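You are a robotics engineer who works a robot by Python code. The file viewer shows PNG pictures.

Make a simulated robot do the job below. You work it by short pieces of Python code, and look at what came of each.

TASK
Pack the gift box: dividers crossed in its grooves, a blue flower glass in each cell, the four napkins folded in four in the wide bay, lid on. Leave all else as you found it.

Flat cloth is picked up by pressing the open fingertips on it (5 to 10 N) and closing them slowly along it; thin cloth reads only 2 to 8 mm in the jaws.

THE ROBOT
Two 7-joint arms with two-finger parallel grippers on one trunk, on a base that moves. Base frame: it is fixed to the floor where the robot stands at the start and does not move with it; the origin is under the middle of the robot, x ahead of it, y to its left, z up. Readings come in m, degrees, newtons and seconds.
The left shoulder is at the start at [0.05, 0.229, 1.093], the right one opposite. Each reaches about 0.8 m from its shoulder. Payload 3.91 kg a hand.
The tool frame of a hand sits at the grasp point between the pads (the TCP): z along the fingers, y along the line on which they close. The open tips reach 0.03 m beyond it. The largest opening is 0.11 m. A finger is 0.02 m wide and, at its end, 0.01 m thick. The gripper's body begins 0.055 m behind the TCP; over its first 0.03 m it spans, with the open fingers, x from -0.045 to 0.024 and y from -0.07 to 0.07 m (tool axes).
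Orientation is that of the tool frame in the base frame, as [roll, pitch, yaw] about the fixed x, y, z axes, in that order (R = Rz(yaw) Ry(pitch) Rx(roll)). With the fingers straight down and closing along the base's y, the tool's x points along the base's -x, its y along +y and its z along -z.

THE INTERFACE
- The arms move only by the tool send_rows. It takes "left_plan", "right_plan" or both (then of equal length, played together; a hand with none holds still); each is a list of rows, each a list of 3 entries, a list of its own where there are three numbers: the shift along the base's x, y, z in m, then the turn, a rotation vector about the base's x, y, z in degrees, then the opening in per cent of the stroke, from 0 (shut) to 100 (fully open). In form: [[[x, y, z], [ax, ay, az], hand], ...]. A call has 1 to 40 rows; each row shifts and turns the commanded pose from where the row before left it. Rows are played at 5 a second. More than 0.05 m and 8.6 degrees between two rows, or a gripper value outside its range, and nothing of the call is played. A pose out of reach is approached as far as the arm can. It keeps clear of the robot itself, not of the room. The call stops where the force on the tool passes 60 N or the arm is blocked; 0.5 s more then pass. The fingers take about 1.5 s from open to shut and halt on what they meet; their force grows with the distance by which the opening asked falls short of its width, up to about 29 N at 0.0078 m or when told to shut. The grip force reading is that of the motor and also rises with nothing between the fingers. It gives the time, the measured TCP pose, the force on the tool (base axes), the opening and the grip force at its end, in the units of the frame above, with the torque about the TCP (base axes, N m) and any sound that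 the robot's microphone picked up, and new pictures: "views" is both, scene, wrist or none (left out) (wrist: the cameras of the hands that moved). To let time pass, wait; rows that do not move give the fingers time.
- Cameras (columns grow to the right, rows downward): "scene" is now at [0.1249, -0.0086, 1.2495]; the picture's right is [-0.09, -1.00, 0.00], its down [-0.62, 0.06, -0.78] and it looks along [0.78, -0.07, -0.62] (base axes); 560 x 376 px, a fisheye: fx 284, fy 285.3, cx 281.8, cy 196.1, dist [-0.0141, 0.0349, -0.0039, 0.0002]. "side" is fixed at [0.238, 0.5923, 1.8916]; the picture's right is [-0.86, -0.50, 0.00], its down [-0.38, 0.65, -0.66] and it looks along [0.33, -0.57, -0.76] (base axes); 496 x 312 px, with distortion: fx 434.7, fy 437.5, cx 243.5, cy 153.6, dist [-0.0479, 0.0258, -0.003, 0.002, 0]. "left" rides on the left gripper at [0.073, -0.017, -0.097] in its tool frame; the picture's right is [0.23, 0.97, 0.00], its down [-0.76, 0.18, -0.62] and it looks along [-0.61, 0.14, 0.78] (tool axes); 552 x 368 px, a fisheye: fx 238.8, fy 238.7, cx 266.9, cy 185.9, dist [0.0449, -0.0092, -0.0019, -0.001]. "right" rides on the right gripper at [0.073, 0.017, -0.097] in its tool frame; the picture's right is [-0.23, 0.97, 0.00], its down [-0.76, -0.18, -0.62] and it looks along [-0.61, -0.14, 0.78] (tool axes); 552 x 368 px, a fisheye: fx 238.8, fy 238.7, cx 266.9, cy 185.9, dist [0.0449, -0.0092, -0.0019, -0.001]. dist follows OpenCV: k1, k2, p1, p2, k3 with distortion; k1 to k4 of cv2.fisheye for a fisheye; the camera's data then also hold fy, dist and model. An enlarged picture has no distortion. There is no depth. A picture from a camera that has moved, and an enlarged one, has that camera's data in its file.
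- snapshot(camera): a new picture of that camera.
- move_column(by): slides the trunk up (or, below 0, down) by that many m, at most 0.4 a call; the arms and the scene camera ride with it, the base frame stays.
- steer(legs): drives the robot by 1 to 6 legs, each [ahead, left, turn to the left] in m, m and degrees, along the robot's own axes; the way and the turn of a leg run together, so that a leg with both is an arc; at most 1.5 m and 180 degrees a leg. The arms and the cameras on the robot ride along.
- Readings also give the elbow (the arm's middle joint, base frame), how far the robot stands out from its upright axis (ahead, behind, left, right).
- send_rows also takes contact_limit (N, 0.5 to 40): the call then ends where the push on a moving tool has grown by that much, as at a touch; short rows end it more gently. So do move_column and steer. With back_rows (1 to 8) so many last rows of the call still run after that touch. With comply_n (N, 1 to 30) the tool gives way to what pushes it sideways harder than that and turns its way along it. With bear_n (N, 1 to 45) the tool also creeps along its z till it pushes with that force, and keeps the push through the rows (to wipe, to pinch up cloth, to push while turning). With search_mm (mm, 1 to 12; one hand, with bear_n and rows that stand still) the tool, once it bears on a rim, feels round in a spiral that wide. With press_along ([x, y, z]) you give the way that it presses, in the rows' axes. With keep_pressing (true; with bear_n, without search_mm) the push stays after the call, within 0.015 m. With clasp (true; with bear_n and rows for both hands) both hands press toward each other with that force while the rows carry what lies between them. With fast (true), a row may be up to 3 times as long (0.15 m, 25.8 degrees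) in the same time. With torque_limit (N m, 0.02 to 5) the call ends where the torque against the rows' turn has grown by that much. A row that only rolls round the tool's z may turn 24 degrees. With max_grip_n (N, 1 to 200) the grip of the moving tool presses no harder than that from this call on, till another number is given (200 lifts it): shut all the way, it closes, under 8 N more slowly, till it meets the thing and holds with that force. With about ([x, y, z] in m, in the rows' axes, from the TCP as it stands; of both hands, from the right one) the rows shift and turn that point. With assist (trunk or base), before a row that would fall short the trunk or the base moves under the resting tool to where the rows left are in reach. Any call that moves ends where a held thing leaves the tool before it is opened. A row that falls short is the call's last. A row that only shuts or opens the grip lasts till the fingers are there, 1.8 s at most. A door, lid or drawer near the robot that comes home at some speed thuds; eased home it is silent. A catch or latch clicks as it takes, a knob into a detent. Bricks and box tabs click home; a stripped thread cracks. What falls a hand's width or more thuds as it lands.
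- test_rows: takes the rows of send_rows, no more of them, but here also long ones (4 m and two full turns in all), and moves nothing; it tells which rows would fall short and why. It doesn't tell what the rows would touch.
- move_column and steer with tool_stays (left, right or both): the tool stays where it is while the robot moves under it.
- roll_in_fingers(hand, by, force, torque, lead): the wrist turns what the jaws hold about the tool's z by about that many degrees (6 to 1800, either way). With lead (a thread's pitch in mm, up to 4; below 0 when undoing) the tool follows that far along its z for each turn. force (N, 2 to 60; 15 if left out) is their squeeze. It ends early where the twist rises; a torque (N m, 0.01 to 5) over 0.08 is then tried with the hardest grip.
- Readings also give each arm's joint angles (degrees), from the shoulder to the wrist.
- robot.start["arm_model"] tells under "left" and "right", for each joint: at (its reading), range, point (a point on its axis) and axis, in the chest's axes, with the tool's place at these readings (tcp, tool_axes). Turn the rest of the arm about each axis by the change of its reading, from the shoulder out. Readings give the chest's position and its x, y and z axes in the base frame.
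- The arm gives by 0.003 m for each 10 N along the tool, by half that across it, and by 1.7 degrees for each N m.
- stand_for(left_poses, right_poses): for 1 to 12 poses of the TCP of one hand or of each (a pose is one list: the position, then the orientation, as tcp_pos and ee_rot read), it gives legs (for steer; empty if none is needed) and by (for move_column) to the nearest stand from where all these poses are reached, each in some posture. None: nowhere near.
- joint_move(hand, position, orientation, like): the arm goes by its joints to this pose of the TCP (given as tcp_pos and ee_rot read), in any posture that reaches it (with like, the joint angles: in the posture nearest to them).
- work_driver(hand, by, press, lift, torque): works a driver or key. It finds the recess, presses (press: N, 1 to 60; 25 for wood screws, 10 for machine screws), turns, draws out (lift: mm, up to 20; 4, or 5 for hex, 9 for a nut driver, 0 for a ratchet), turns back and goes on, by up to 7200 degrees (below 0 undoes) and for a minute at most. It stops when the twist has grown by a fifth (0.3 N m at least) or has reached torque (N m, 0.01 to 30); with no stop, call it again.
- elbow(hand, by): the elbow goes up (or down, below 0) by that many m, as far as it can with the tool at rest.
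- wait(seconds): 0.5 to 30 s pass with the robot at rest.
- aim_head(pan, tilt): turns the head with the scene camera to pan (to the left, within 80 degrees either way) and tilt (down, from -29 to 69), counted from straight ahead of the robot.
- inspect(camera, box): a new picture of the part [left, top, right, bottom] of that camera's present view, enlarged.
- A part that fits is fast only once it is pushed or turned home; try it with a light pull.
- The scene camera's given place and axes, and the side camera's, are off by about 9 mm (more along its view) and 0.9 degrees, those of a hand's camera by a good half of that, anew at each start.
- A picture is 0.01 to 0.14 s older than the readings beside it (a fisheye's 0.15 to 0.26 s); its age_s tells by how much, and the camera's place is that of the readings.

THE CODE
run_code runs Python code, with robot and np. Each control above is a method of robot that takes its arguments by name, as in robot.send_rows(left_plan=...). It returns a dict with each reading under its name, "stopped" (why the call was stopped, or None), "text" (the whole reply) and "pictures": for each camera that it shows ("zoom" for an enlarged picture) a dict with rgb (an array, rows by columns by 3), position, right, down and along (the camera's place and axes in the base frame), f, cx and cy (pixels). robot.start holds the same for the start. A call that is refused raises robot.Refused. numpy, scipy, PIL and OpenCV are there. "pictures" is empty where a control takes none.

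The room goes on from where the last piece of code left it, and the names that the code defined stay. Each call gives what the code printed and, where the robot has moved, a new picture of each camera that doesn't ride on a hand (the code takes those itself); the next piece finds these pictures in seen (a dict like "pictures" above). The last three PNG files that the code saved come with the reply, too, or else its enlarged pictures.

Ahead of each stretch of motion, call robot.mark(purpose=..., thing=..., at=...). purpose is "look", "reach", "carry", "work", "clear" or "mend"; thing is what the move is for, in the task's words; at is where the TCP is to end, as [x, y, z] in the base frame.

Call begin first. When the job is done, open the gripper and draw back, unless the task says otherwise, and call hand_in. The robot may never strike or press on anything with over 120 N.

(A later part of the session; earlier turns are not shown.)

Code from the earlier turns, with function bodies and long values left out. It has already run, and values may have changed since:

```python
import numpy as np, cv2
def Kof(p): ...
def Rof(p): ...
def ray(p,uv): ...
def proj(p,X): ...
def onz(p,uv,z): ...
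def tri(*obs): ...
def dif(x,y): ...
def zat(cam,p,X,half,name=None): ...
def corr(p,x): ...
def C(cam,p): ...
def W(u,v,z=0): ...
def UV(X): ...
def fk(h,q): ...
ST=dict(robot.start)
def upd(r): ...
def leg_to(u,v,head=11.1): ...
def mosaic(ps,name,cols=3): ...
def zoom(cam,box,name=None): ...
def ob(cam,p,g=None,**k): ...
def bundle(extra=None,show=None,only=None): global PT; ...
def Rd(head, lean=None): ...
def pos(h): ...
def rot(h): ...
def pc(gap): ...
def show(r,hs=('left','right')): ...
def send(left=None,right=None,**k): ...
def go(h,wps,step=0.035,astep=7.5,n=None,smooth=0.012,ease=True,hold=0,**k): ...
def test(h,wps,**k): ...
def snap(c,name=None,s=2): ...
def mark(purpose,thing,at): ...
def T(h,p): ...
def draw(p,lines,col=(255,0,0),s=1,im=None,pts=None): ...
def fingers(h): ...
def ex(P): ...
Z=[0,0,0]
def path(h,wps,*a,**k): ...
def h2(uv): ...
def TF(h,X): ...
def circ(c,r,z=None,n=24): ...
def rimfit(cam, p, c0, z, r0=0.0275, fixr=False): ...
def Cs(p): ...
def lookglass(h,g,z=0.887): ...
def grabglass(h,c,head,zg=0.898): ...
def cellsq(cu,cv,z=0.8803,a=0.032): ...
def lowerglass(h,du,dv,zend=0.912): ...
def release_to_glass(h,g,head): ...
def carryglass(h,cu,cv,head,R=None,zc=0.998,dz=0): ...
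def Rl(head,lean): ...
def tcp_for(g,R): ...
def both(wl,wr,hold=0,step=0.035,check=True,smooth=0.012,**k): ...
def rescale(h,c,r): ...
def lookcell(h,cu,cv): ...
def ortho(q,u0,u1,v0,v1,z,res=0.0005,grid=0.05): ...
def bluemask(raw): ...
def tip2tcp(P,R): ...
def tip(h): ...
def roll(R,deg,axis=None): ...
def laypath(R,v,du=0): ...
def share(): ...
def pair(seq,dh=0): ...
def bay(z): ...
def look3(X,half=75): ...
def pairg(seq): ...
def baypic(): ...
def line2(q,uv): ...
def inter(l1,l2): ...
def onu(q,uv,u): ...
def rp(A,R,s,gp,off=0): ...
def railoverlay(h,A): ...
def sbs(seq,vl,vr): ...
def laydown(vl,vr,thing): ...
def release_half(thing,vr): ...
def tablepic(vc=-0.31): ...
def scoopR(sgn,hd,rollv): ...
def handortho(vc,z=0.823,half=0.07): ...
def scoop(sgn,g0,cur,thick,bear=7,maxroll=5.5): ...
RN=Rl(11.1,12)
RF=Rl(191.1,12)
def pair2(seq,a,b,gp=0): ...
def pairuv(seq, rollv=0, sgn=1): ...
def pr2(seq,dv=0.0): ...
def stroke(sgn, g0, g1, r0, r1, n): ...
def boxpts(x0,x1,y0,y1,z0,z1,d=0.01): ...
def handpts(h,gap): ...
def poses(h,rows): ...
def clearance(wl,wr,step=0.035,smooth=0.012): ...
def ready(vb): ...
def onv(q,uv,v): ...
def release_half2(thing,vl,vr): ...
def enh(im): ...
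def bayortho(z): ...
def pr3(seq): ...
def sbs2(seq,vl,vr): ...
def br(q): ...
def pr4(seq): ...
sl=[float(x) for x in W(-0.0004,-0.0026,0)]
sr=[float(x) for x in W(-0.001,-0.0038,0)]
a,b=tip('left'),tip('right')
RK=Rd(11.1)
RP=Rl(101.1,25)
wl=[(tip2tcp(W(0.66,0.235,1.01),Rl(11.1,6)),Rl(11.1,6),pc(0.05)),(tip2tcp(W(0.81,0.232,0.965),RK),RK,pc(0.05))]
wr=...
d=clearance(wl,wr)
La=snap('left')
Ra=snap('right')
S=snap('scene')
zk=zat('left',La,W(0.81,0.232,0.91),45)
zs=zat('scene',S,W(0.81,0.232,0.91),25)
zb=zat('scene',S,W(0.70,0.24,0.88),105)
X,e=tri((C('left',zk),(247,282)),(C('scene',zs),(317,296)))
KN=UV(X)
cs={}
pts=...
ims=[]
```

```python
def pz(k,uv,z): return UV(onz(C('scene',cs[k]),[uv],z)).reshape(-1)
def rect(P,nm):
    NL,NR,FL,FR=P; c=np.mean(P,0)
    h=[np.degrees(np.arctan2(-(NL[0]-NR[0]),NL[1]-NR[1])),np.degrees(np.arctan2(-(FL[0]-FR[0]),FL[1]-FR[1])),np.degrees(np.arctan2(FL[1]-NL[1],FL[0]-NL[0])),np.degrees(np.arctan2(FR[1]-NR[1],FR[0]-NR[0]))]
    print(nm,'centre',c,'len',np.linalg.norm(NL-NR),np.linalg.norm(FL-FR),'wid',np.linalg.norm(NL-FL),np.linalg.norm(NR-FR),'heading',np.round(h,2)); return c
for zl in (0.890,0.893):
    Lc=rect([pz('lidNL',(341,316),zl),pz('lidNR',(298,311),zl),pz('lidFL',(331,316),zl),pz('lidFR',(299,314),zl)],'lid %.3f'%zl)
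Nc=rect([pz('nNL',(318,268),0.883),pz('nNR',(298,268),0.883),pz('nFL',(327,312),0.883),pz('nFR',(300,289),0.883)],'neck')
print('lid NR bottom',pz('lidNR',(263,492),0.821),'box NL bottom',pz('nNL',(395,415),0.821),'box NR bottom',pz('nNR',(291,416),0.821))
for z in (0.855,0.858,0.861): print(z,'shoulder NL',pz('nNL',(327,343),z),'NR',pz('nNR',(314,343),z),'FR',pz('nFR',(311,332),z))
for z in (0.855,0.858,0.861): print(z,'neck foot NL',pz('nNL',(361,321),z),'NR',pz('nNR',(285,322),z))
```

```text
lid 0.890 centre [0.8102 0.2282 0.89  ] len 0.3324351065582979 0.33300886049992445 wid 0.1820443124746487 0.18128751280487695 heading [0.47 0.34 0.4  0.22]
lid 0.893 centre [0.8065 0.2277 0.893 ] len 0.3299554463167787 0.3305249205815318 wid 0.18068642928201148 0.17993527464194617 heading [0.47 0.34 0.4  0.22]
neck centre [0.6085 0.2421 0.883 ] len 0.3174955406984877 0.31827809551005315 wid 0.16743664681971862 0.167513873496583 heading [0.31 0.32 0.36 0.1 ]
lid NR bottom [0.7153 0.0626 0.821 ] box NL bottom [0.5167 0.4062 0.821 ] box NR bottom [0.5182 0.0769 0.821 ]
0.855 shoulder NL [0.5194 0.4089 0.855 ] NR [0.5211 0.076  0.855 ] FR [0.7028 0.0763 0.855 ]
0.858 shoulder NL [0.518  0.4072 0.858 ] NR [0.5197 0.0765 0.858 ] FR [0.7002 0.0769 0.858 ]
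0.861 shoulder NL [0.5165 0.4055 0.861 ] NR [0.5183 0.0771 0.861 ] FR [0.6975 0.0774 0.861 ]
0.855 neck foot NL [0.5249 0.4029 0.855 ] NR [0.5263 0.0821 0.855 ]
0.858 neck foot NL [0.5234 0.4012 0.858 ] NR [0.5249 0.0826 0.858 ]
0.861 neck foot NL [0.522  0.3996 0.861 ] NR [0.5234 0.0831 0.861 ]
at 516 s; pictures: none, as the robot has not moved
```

```python
mark('reach','lid',tip2tcp(W(KN[0],KN[1],0.898),RK))
go('left',[(tip2tcp(W(KN[0],KN[1],0.93),RK),RK,pc(0.042)),(tip2tcp(W(KN[0],KN[1],0.898),RK),RK,pc(0.038))],step=0.016,hold=1,smooth=0.003)
FL0=np.array(ST['left_force']); TL0=np.array(ST['left_ft_torque'])
send(left=[[Z,Z,0],[Z,Z,0]],max_grip_n=200)
print('dF',np.array(ST['left_force'])-FL0,tip('left')); G0=tip('left'); RG=rot('left')
assert 0.018<ST['left_finger_gap']<0.028
mark('carry','lid',tip2tcp(W(0.6085,0.2421,0.937),RK))
go('left',[tip2tcp(W(G0[0]-0.001,G0[1],0.915),RG),tip2tcp(W(G0[0]-0.005,G0[1],0.96),RG),tip2tcp(W(G0[0]-0.008,G0[1]+0.001,1.008),RG)],step=0.016,hold=3,smooth=0.004)
print('dF',np.array(ST['left_force'])-FL0,'dT',UV(np.array(ST['left_ft_torque'])-TL0),tip('left'))
S=snap('scene'); La=snap('left'); Ra=snap('right'); zb=zat('scene',S,W(0.74,0.235,0.95),105); zs=zoom('side',[20,180,220,312])
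mosaic([zb,La,Ra,zs],'a',2)
```

```text
t 518.0 stopped: None
left [0.7489 0.3795 0.9275] [0.808  0.2282] [179.8, 0.2, -168.8] F [0.2, 0.7, -0.2] T [-0.11, 0.03, 0.0] gap 0.0392 0.0 q [92.5, 7.7, -103.6, 49.9, -79.8, 81.6, -138.9]
  > left joints allow a turn about the tool's z of: [30.0, -320.0]
  > stops so far: 1
t 519.1 stopped: None
left [0.7489 0.3792 0.9275] [0.8079 0.2279] [179.8, 0.2, -168.9] F [0.2, 0.4, -0.2] T [-0.14, 0.02, 0.0] gap 0.0251 28.4 q [92.5, 7.7, -103.5, 49.9, -79.8, 81.6, -138.9]
  > left_mean force: [0.16, 0.6, -0.26]
  > right_mean force: [0.52, 0.57, -1.45]
  > left joints allow a turn about the tool's z of: [30.0, -320.0]
  > stops so far: 1
dF [ 0.  -0.3  0. ] [0.808  0.228  0.8975]
t 521.7 stopped: None
left [0.7413 0.3788 1.0378] [0.8004 0.229 ] [179.7, 0.2, -168.9] F [0.2, 0.6, -3.9] T [-0.08, 0.01, -0.01] gap 0.0251 28.9 q [102.9, 8.8, -100.8, 51.7, -75.0, 91.2, -138.2]
  > left_mean force: [0.09, 0.56, -3.7]
  > right_mean force: [0.59, 0.43, -1.41]
  > left joints allow a turn about the tool's z of: [30.0, -320.0]
  > stops so far: 1
dF [ 0.  -0.1 -3.7] dT [ 0.0256 -0.0254 -0.01  ] [0.8005 0.2292 1.0078]
at 522 s; pictures: scene, side, a.png
```

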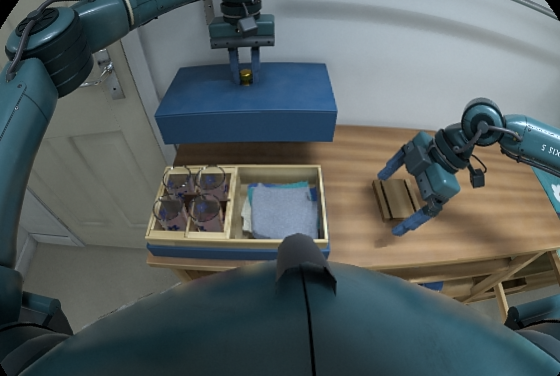

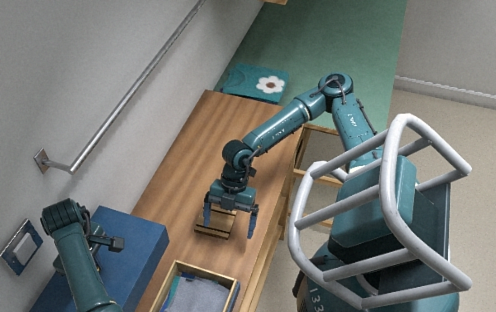

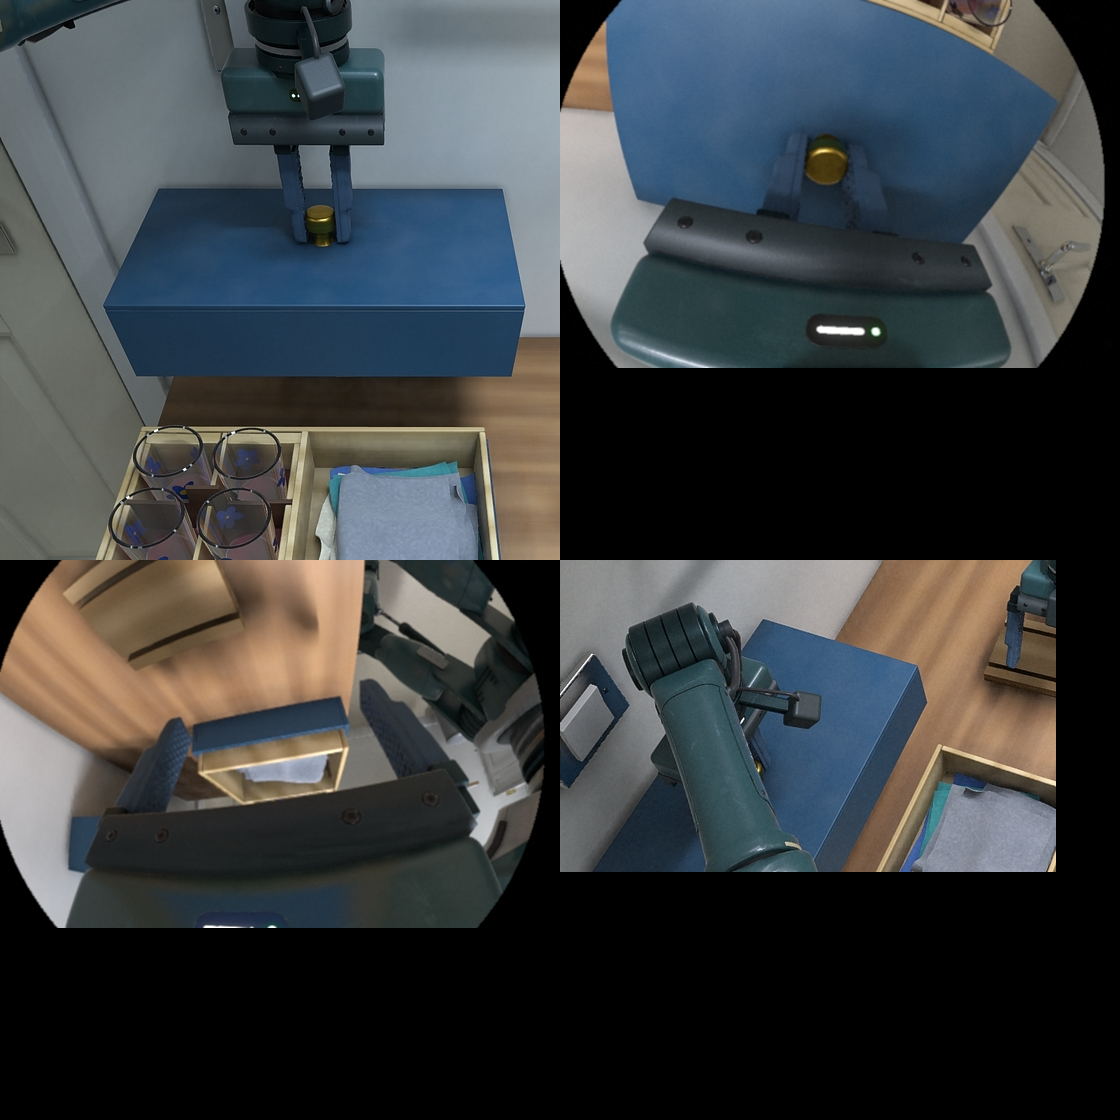

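```python
TG=np.array([G0[0]-0.1995,G0[1]+0.014])
wps=[tip2tcp(W(0.70,0.236,1.012),RG),tip2tcp(W(TG[0],TG[1],1.008),RG),tip2tcp(W(TG[0],TG[1],0.985),RG),tip2tcp(W(TG[0],TG[1],0.966),RG)]
test('left',wps)
go('left',wps,step=0.018,hold=3,smooth=0.005)
print('dF',np.array(ST['left_force'])-FL0,tip('left'),(rot('left')*RG.inv()).as_rotvec(degrees=True))
def lidlook():
    global S,Ra,cs
    S=snap('scene'); Ra=snap('right'); cs={}; ims=[]
    zt=tip('left')[2]-0.8975+0.892
    for k,cam,p,P,hf in [('NL','scene',S,W(0.518,0.407,0.875),14),('NR','scene',S,W(0.518,0.077,0.875),14),('rN','right',Ra,W(0.525,0.077,0.872),20),('tNL','scene',S,W(0.518,0.407,zt),14),('tNR','scene',S,W(0.518,0.077,zt),14),('rF','right',Ra,W(0.69,0.077,0.872),20)]:
        q=zat(cam,p,P,hf); cs[k]=q; im=br(q).copy(); cv2.putText(im,k,(5,20),0,0.7,(255,255,0),2); ims.append(im)
    mosaic(ims,'a',3)
lidlook()
```

```text
every row is in reach
t 525.6 stopped: None
left [0.5504 0.355  0.9961] [0.6084 0.2424] [179.7, 0.2, -168.8] F [0.3, 0.7, -3.7] T [-0.1, 0.03, -0.02] gap 0.0251 29.0 q [106.8, 30.9, -102.5, 111.3, -78.2, 81.7, -102.1]
  > left_mean force: [0.31, 0.66, -3.96]
  > right_mean force: [0.64, 0.5, -1.5]
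  > left joints allow a turn about the tool's z of: [70.0, -300.0]
  > stops so far: 1
dF [ 0.1  0.  -3.5] [0.6086 0.2426 0.9661] [0.0981 0.0193 0.1003]
at 526 s; pictures: scene, side, a.png
```

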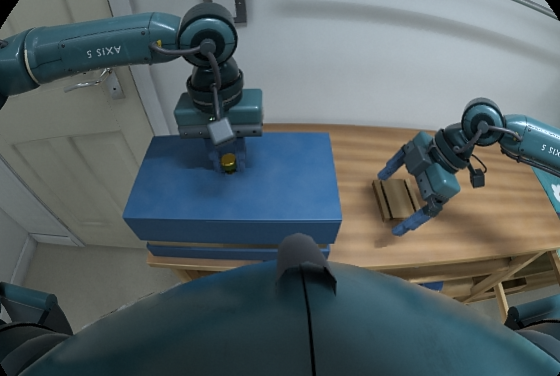

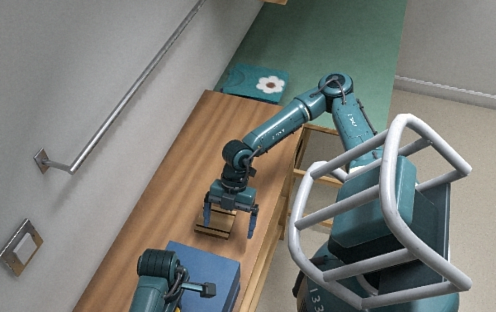

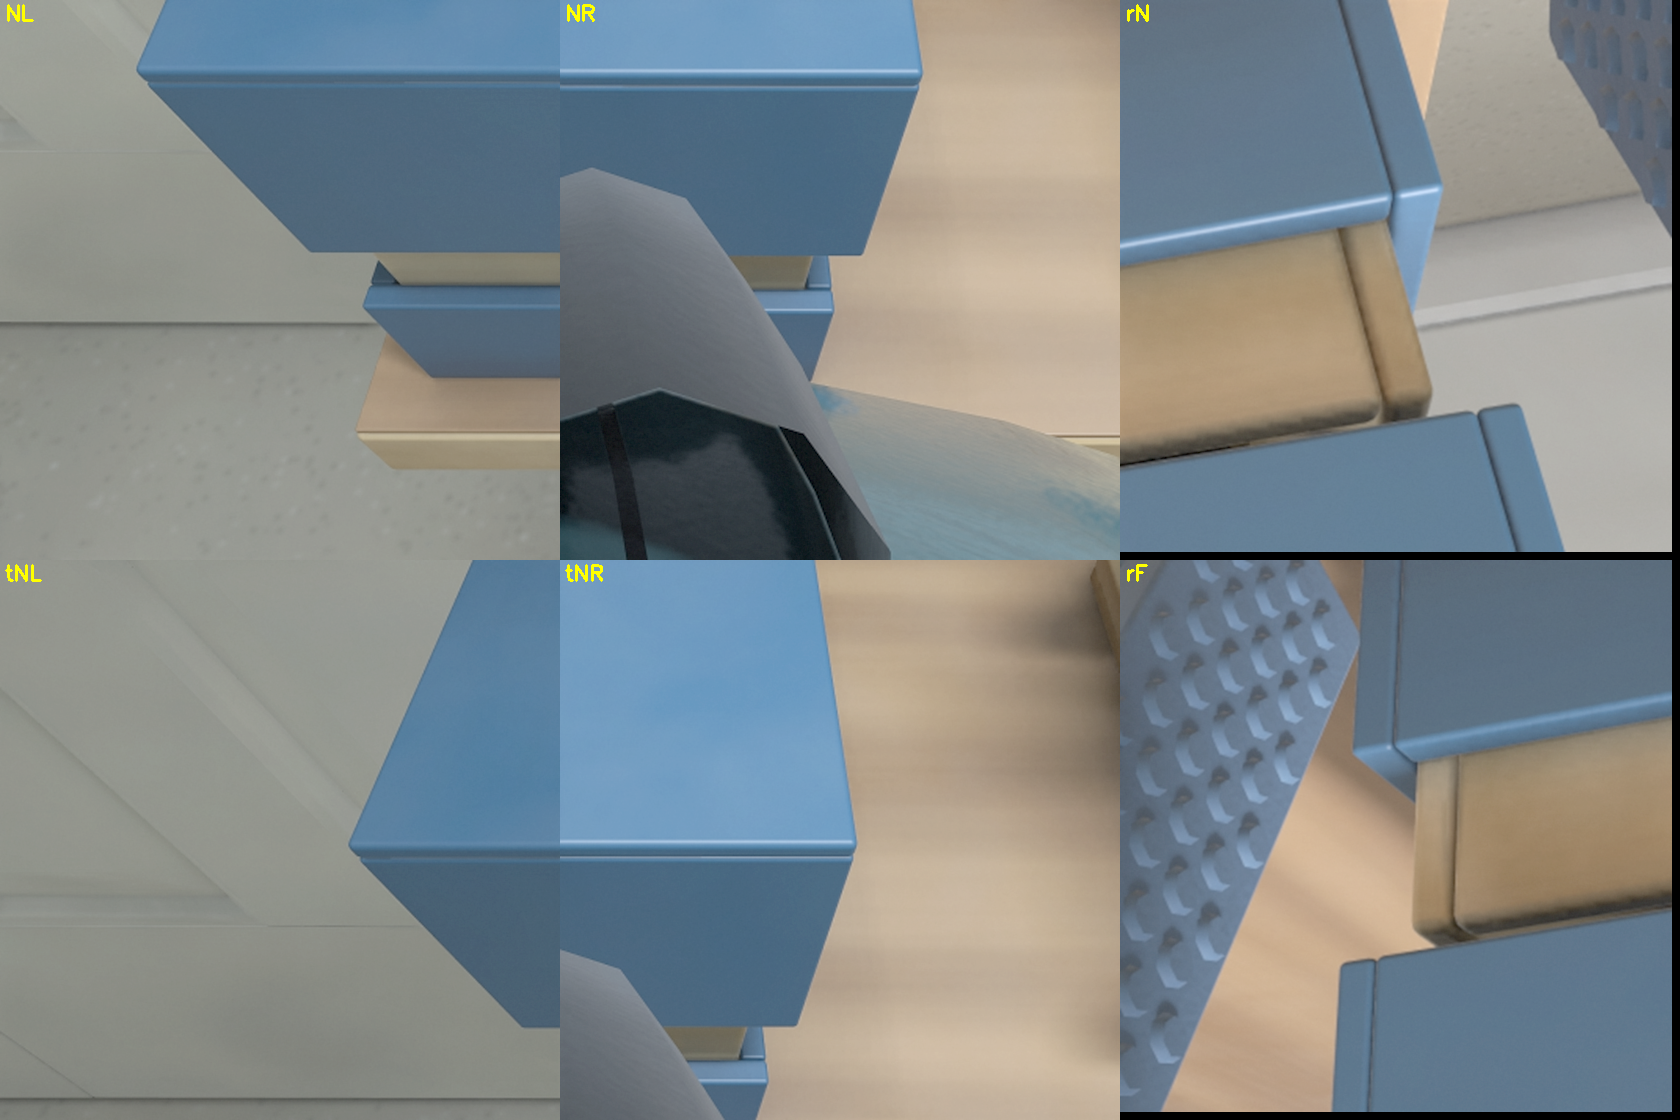

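```python
Xl,e=tri((C('scene',cs['NR']),(303,254)),(C('right',cs['rN']),(402,405))); Xl=UV(Xl); print('lid NR',Xl,e)
Xb,e=tri((C('scene',cs['NR']),(274,309)),(C('right',cs['rN']),(322,187))); Xb=UV(Xb); print('base NR',Xb,e)
print('NL lid',pz('NL',(311,251),Xl[2]),'base',pz('NL',(363,307),Xb[2]))
print('FR lid',onv(C('right',cs['rF']),(221,405),Xl[1]),'base',onv(C('right',cs['rF']),(234,190),Xb[1]))
print('top NL',pz('tNL',(349,286),Xl[2]+0.0705),'top NR',pz('tNR',(297,284),Xl[2]+0.0705))
print('wall thickness lid',onv(C('right',cs['rN']),(357,412),Xl[1])[0]-onv(C('right',cs['rN']),(402,405),Xl[1])[0],'base',onv(C('right',cs['rN']),(272,195),Xb[1])[0]-onv(C('right',cs['rN']),(322,187),Xb[1])[0])
print('neck outer near',onv(C('right',cs['rN']),(311,392),Xb[1]+0.006),'far',onv(C('right',cs['rF']),(293,365),Xb[1]+0.006))
```

```text
lid NR [0.5184 0.0755 0.891 ] [0.0013, 0.0013]
base NR [0.5195 0.0772 0.8608] [0.0011, 0.0011]
NL lid [0.5151 0.4036 0.891 ] base [0.5163 0.4056 0.8608]
FR lid [0.7005 0.0755 0.8911] base [0.7014 0.0772 0.8604]
top NL [0.5168 0.4056 0.9615] top NR [0.5189 0.0746 0.9615]
wall thickness lid 0.0049048901414102675 base 0.005827221043509856
neck outer near [0.527  0.0832 0.8849] far [0.6951 0.0832 0.884 ]
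at 526 s; pictures: none, as the robot has not moved
```

```python
t0=tip('left'); ZS=t0[2]-(Xl[2]-Xb[2]); print('seated at',ZS)
mark('carry','lid',tip2tcp(W(t0[0]+0.0011,t0[1]+0.0014,ZS),RG))
rows=[[[float(x) for x in W(0.0011,0.0014,-0.002)],Z,0]]+[[[0,0,-0.003],Z,0]]*10
r=send(left=rows,contact_limit=5)
print('dF',UV(np.array(ST['left_force'])-FL0),'dT',UV(np.array(ST['left_ft_torque'])-TL0),tip('left'))
lidlook()
```

```text
seated at 0.9359443862906712
t 528.6 stopped: stopped in row 11 (left hand): the force on the tool changed by as much as was asked; the commanded pose now lies on the row's line, as far along as the tool got
left [0.5517 0.3569 0.9671] [0.6101 0.244 ] [179.7, 0.2, -168.9] F [0.0, 0.7, -2.9] T [-0.11, 0.01, -0.01] gap 0.0251 29.1 q [103.6, 30.9, -104.4, 111.5, -81.9, 79.3, -101.7]
  > left joints allow a turn about the tool's z of: [70.0, -290.0]
  > stops so far: 1
dF [-0.1963  0.0385 -2.7   ] dT [-0.0039 -0.0196 -0.01  ] [0.6102 0.2442 0.9371]
at 529 s; pictures: scene, side, a.png
```

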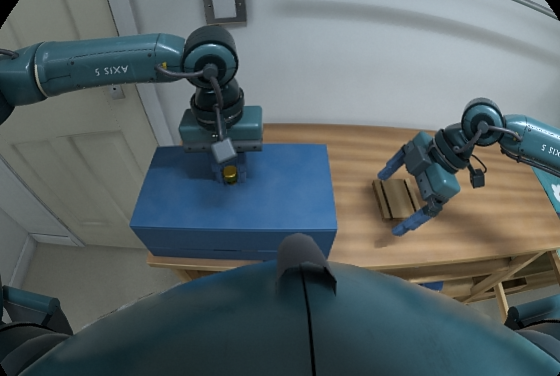

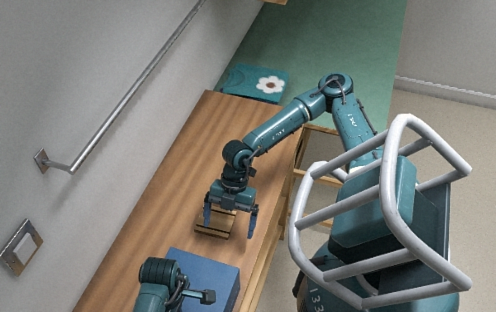

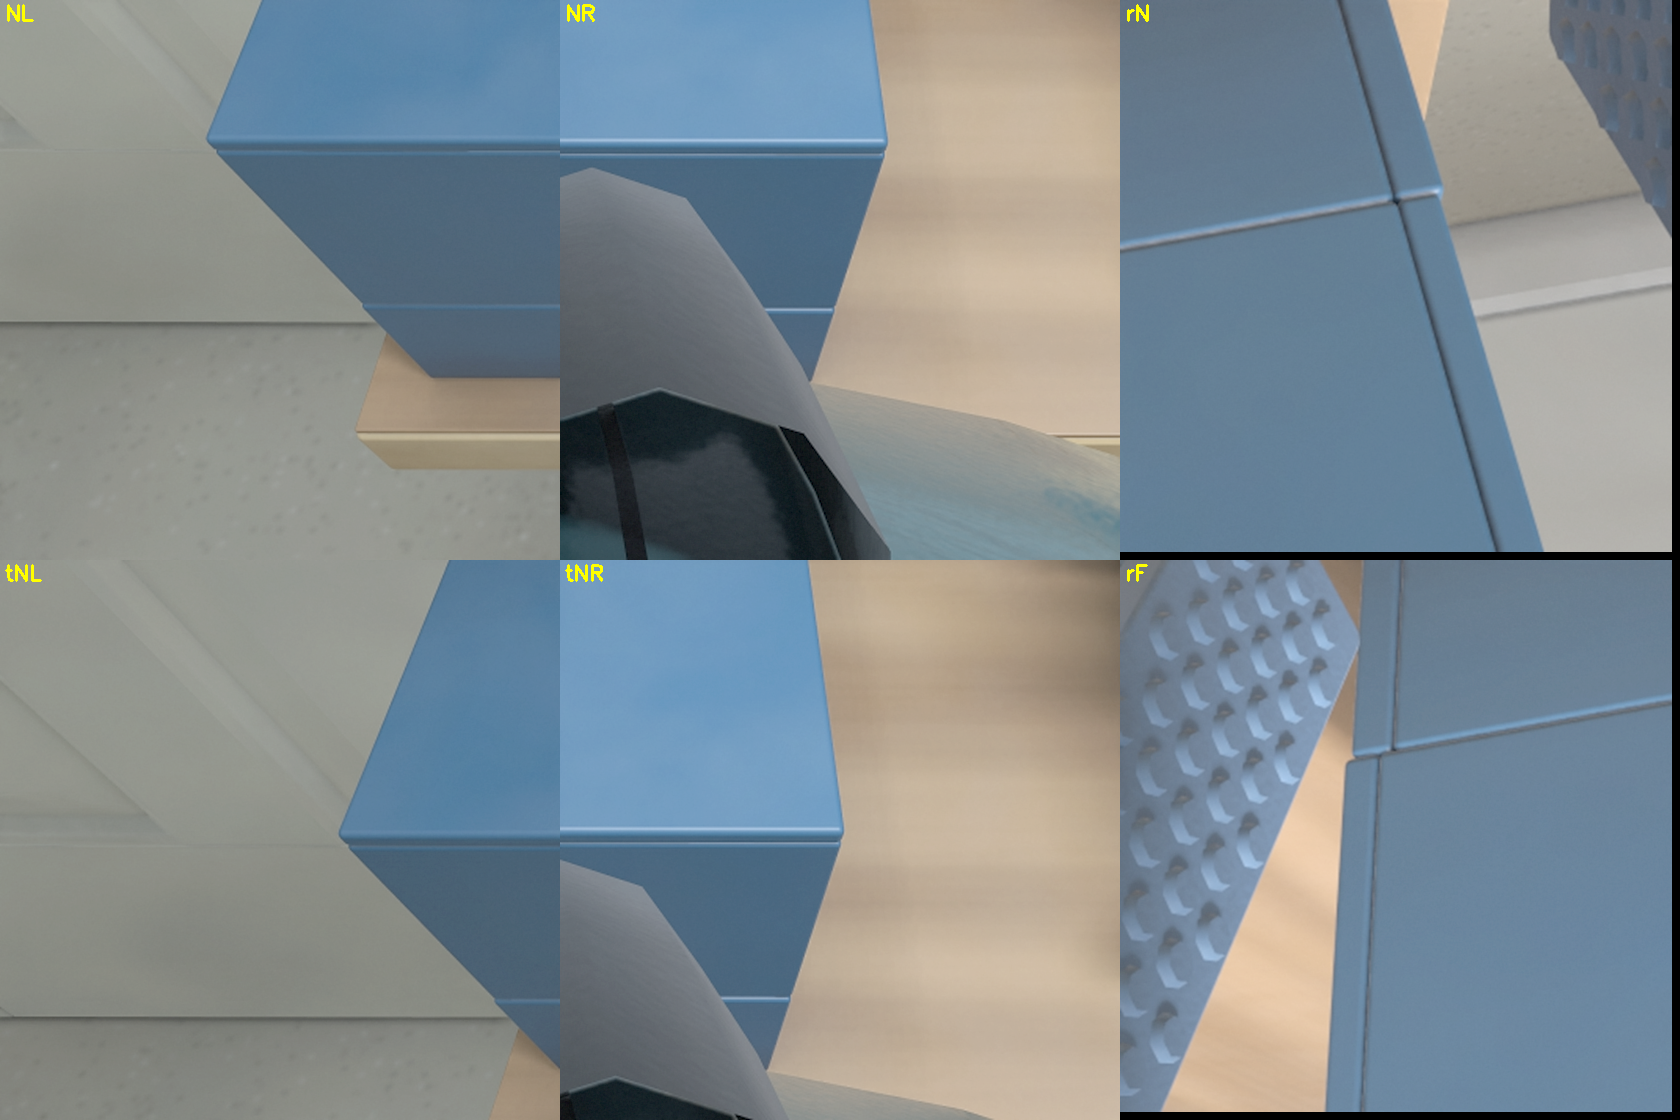

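```python
mark('work','lid',pos('left')-[0,0,0.001])
r=send(left=[[Z,Z,0]]*5,bear_n=12); print('dF',np.array(ST['left_force'])-FL0,tip('left'))
t1=tip('left')
mark('clear','lid',W(0.50,0.36,1.10))
send(left=[[[0,0,0.002],Z,pc(0.04)],[Z,Z,pc(0.055)]])
wl=[(tip2tcp(W(t1[0],t1[1],0.99),RG),RG,pc(0.08)),(tip2tcp(W(0.57,0.30,1.05),RG),RG,100),(tip2tcp(W(0.54,0.40,1.08),Rd(25)),Rd(25),100)]
wr=[(tip2tcp(W(0.585,-0.06,0.95),RP),RP,100),(tip2tcp(W(0.57,-0.12,1.03),Rl(101.1,15)),Rl(101.1,15),100)]
both(wl,wr,step=0.028,hold=2)
S=snap('scene'); zb=zat('scene',S,W(0.61,0.243,0.89),95); zl=zat('scene',S,W(0.518,0.407,0.865),14); zr=zat('scene',S,W(0.518,0.077,0.865),14); zs=zoom('side',[100,200,260,312])
Ra=snap('right'); La=snap('left')
mosaic([zb,br(zl),br(zr),zs,Ra,La],'a',3)
```

```text
t 529.8 stopped: None
left [0.5516 0.3569 0.9671] [0.61  0.244] [179.7, 0.5, -168.8] F [0.4, 2.5, 7.8] T [-0.07, 0.03, -0.02] gap 0.0251 29.4 q [103.5, 30.9, -104.4, 111.6, -82.3, 79.2, -101.5]
  > left_mean force: [0.48, 2.35, 7.24]
  > right_mean force: [0.56, 0.42, -1.37]
  > left joints allow a turn about the tool's z of: [70.0, -290.0]
  > stops so far: 1
dF [0.2 1.8 8. ] [0.6103 0.2442 0.9371]
t 530.5 stopped: None
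left [0.5508 0.3579 0.9654] [0.6094 0.2452] [179.7, 0.5, -168.9] F [-1.2, 5.3, 4.8] T [-0.14, 0.07, -0.06] gap 0.0542 0.0 q [103.4, 31.1, -104.5, 111.8, -82.5, 79.1, -101.6]
  > left joints allow a turn about the tool's z of: [70.0, -290.0]
  > stops so far: 1
every row is in reach
t 533.3 stopped: None
left [0.453  0.495  1.1081] [0.5398 0.3985] [-179.6, -0.2, -155.1] F [0.2, 0.8, 0.0] T [-0.12, 0.02, 0.0] gap 0.1085 0.1 q [122.3, 63.6, -95.2, 125.2, -64.1, 100.5, -102.8]
right [ 0.5839 -0.0157  1.0587] [ 0.57   -0.1278] [180.0, 14.9, -79.0] F [1.1, 0.0, -1.1] T [0.04, 0.12, 0.05] gap 0.1099 0.1 q [111.2, 76.6, -95.2, 120.5, -67.4, 90.1, 136.0]
  > left_mean force: [0.23, 0.73, -0.22]
  > right_mean force: [1.0, 0.14, -1.1]
  > left joints allow a turn about the tool's z of: [70.0, -290.0]
  > right joints allow a turn about the tool's z of: [30.0, -310.0]
  > stops so far: 1
at 533 s; pictures: scene, side, a.png
```

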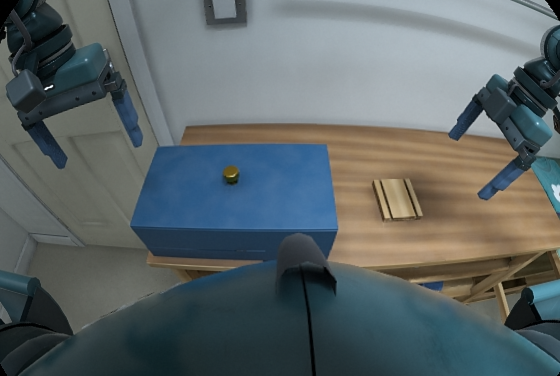

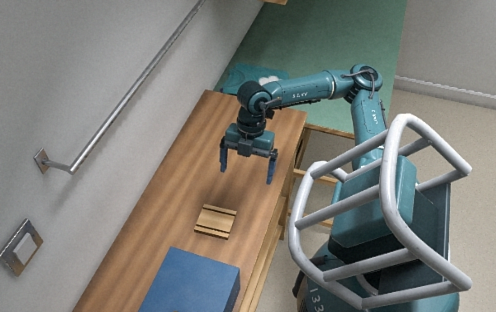

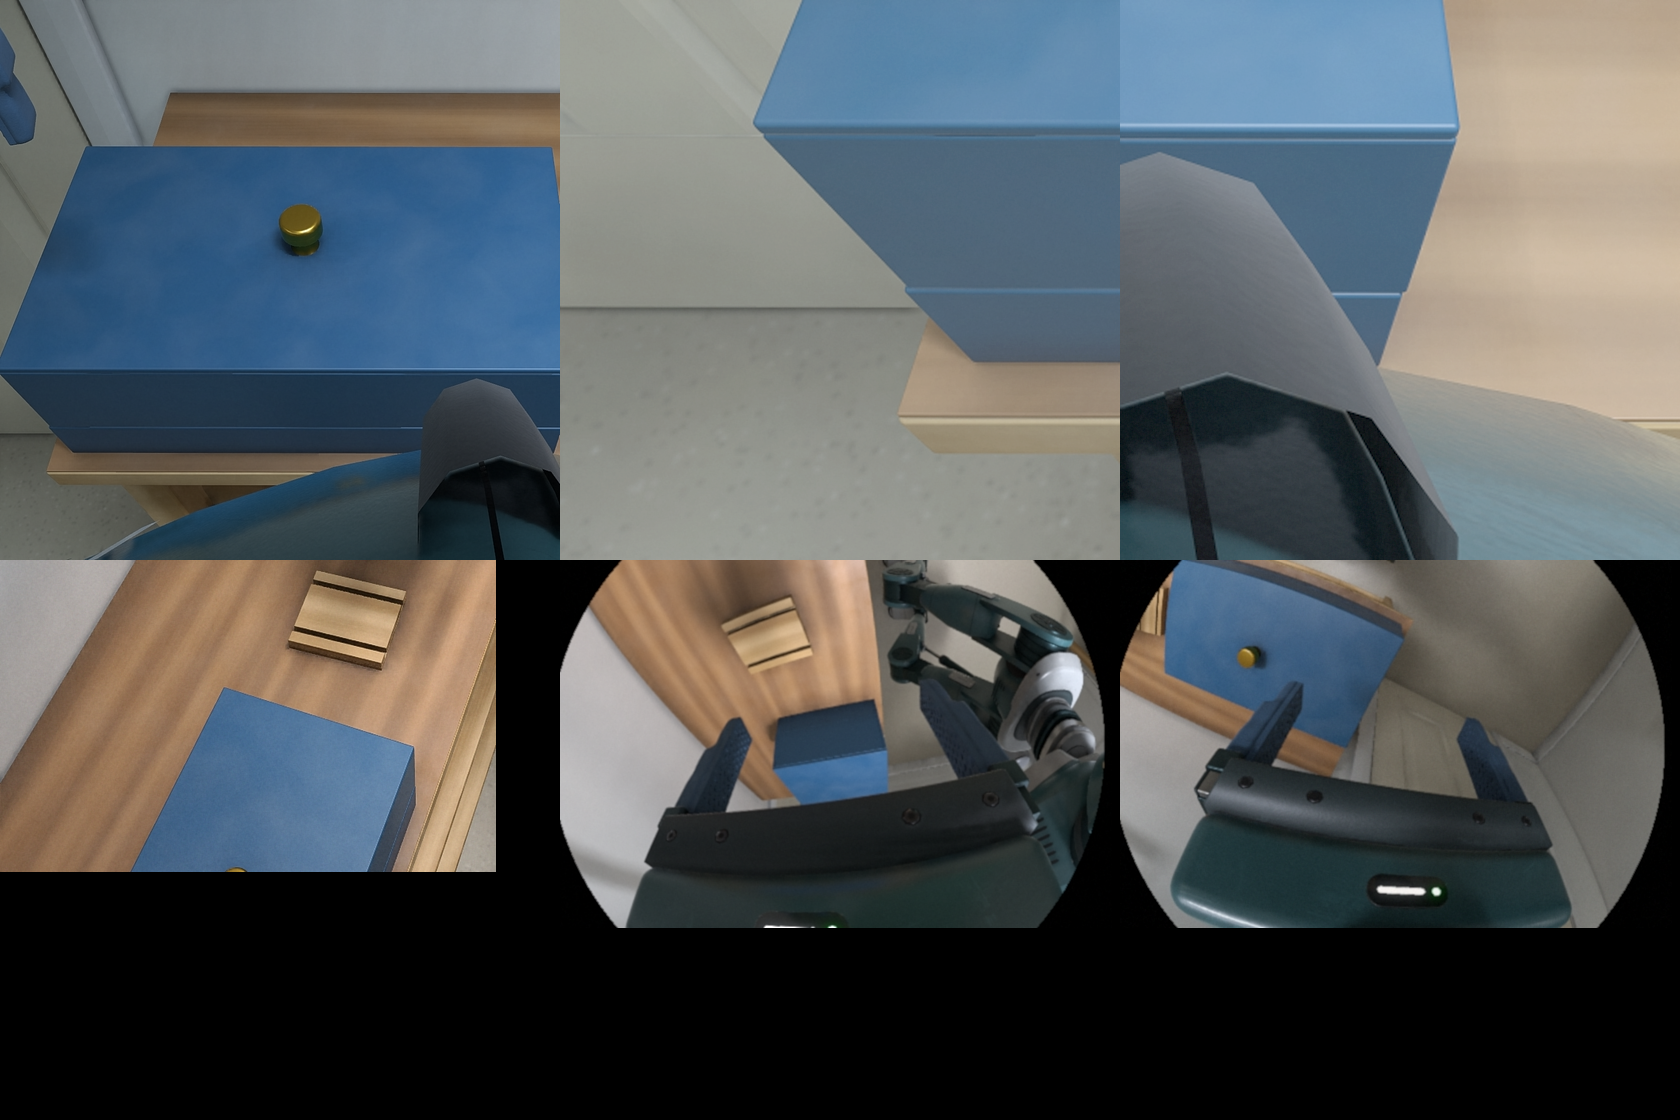

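Request:
hand_in()

```text
Handed in.
```

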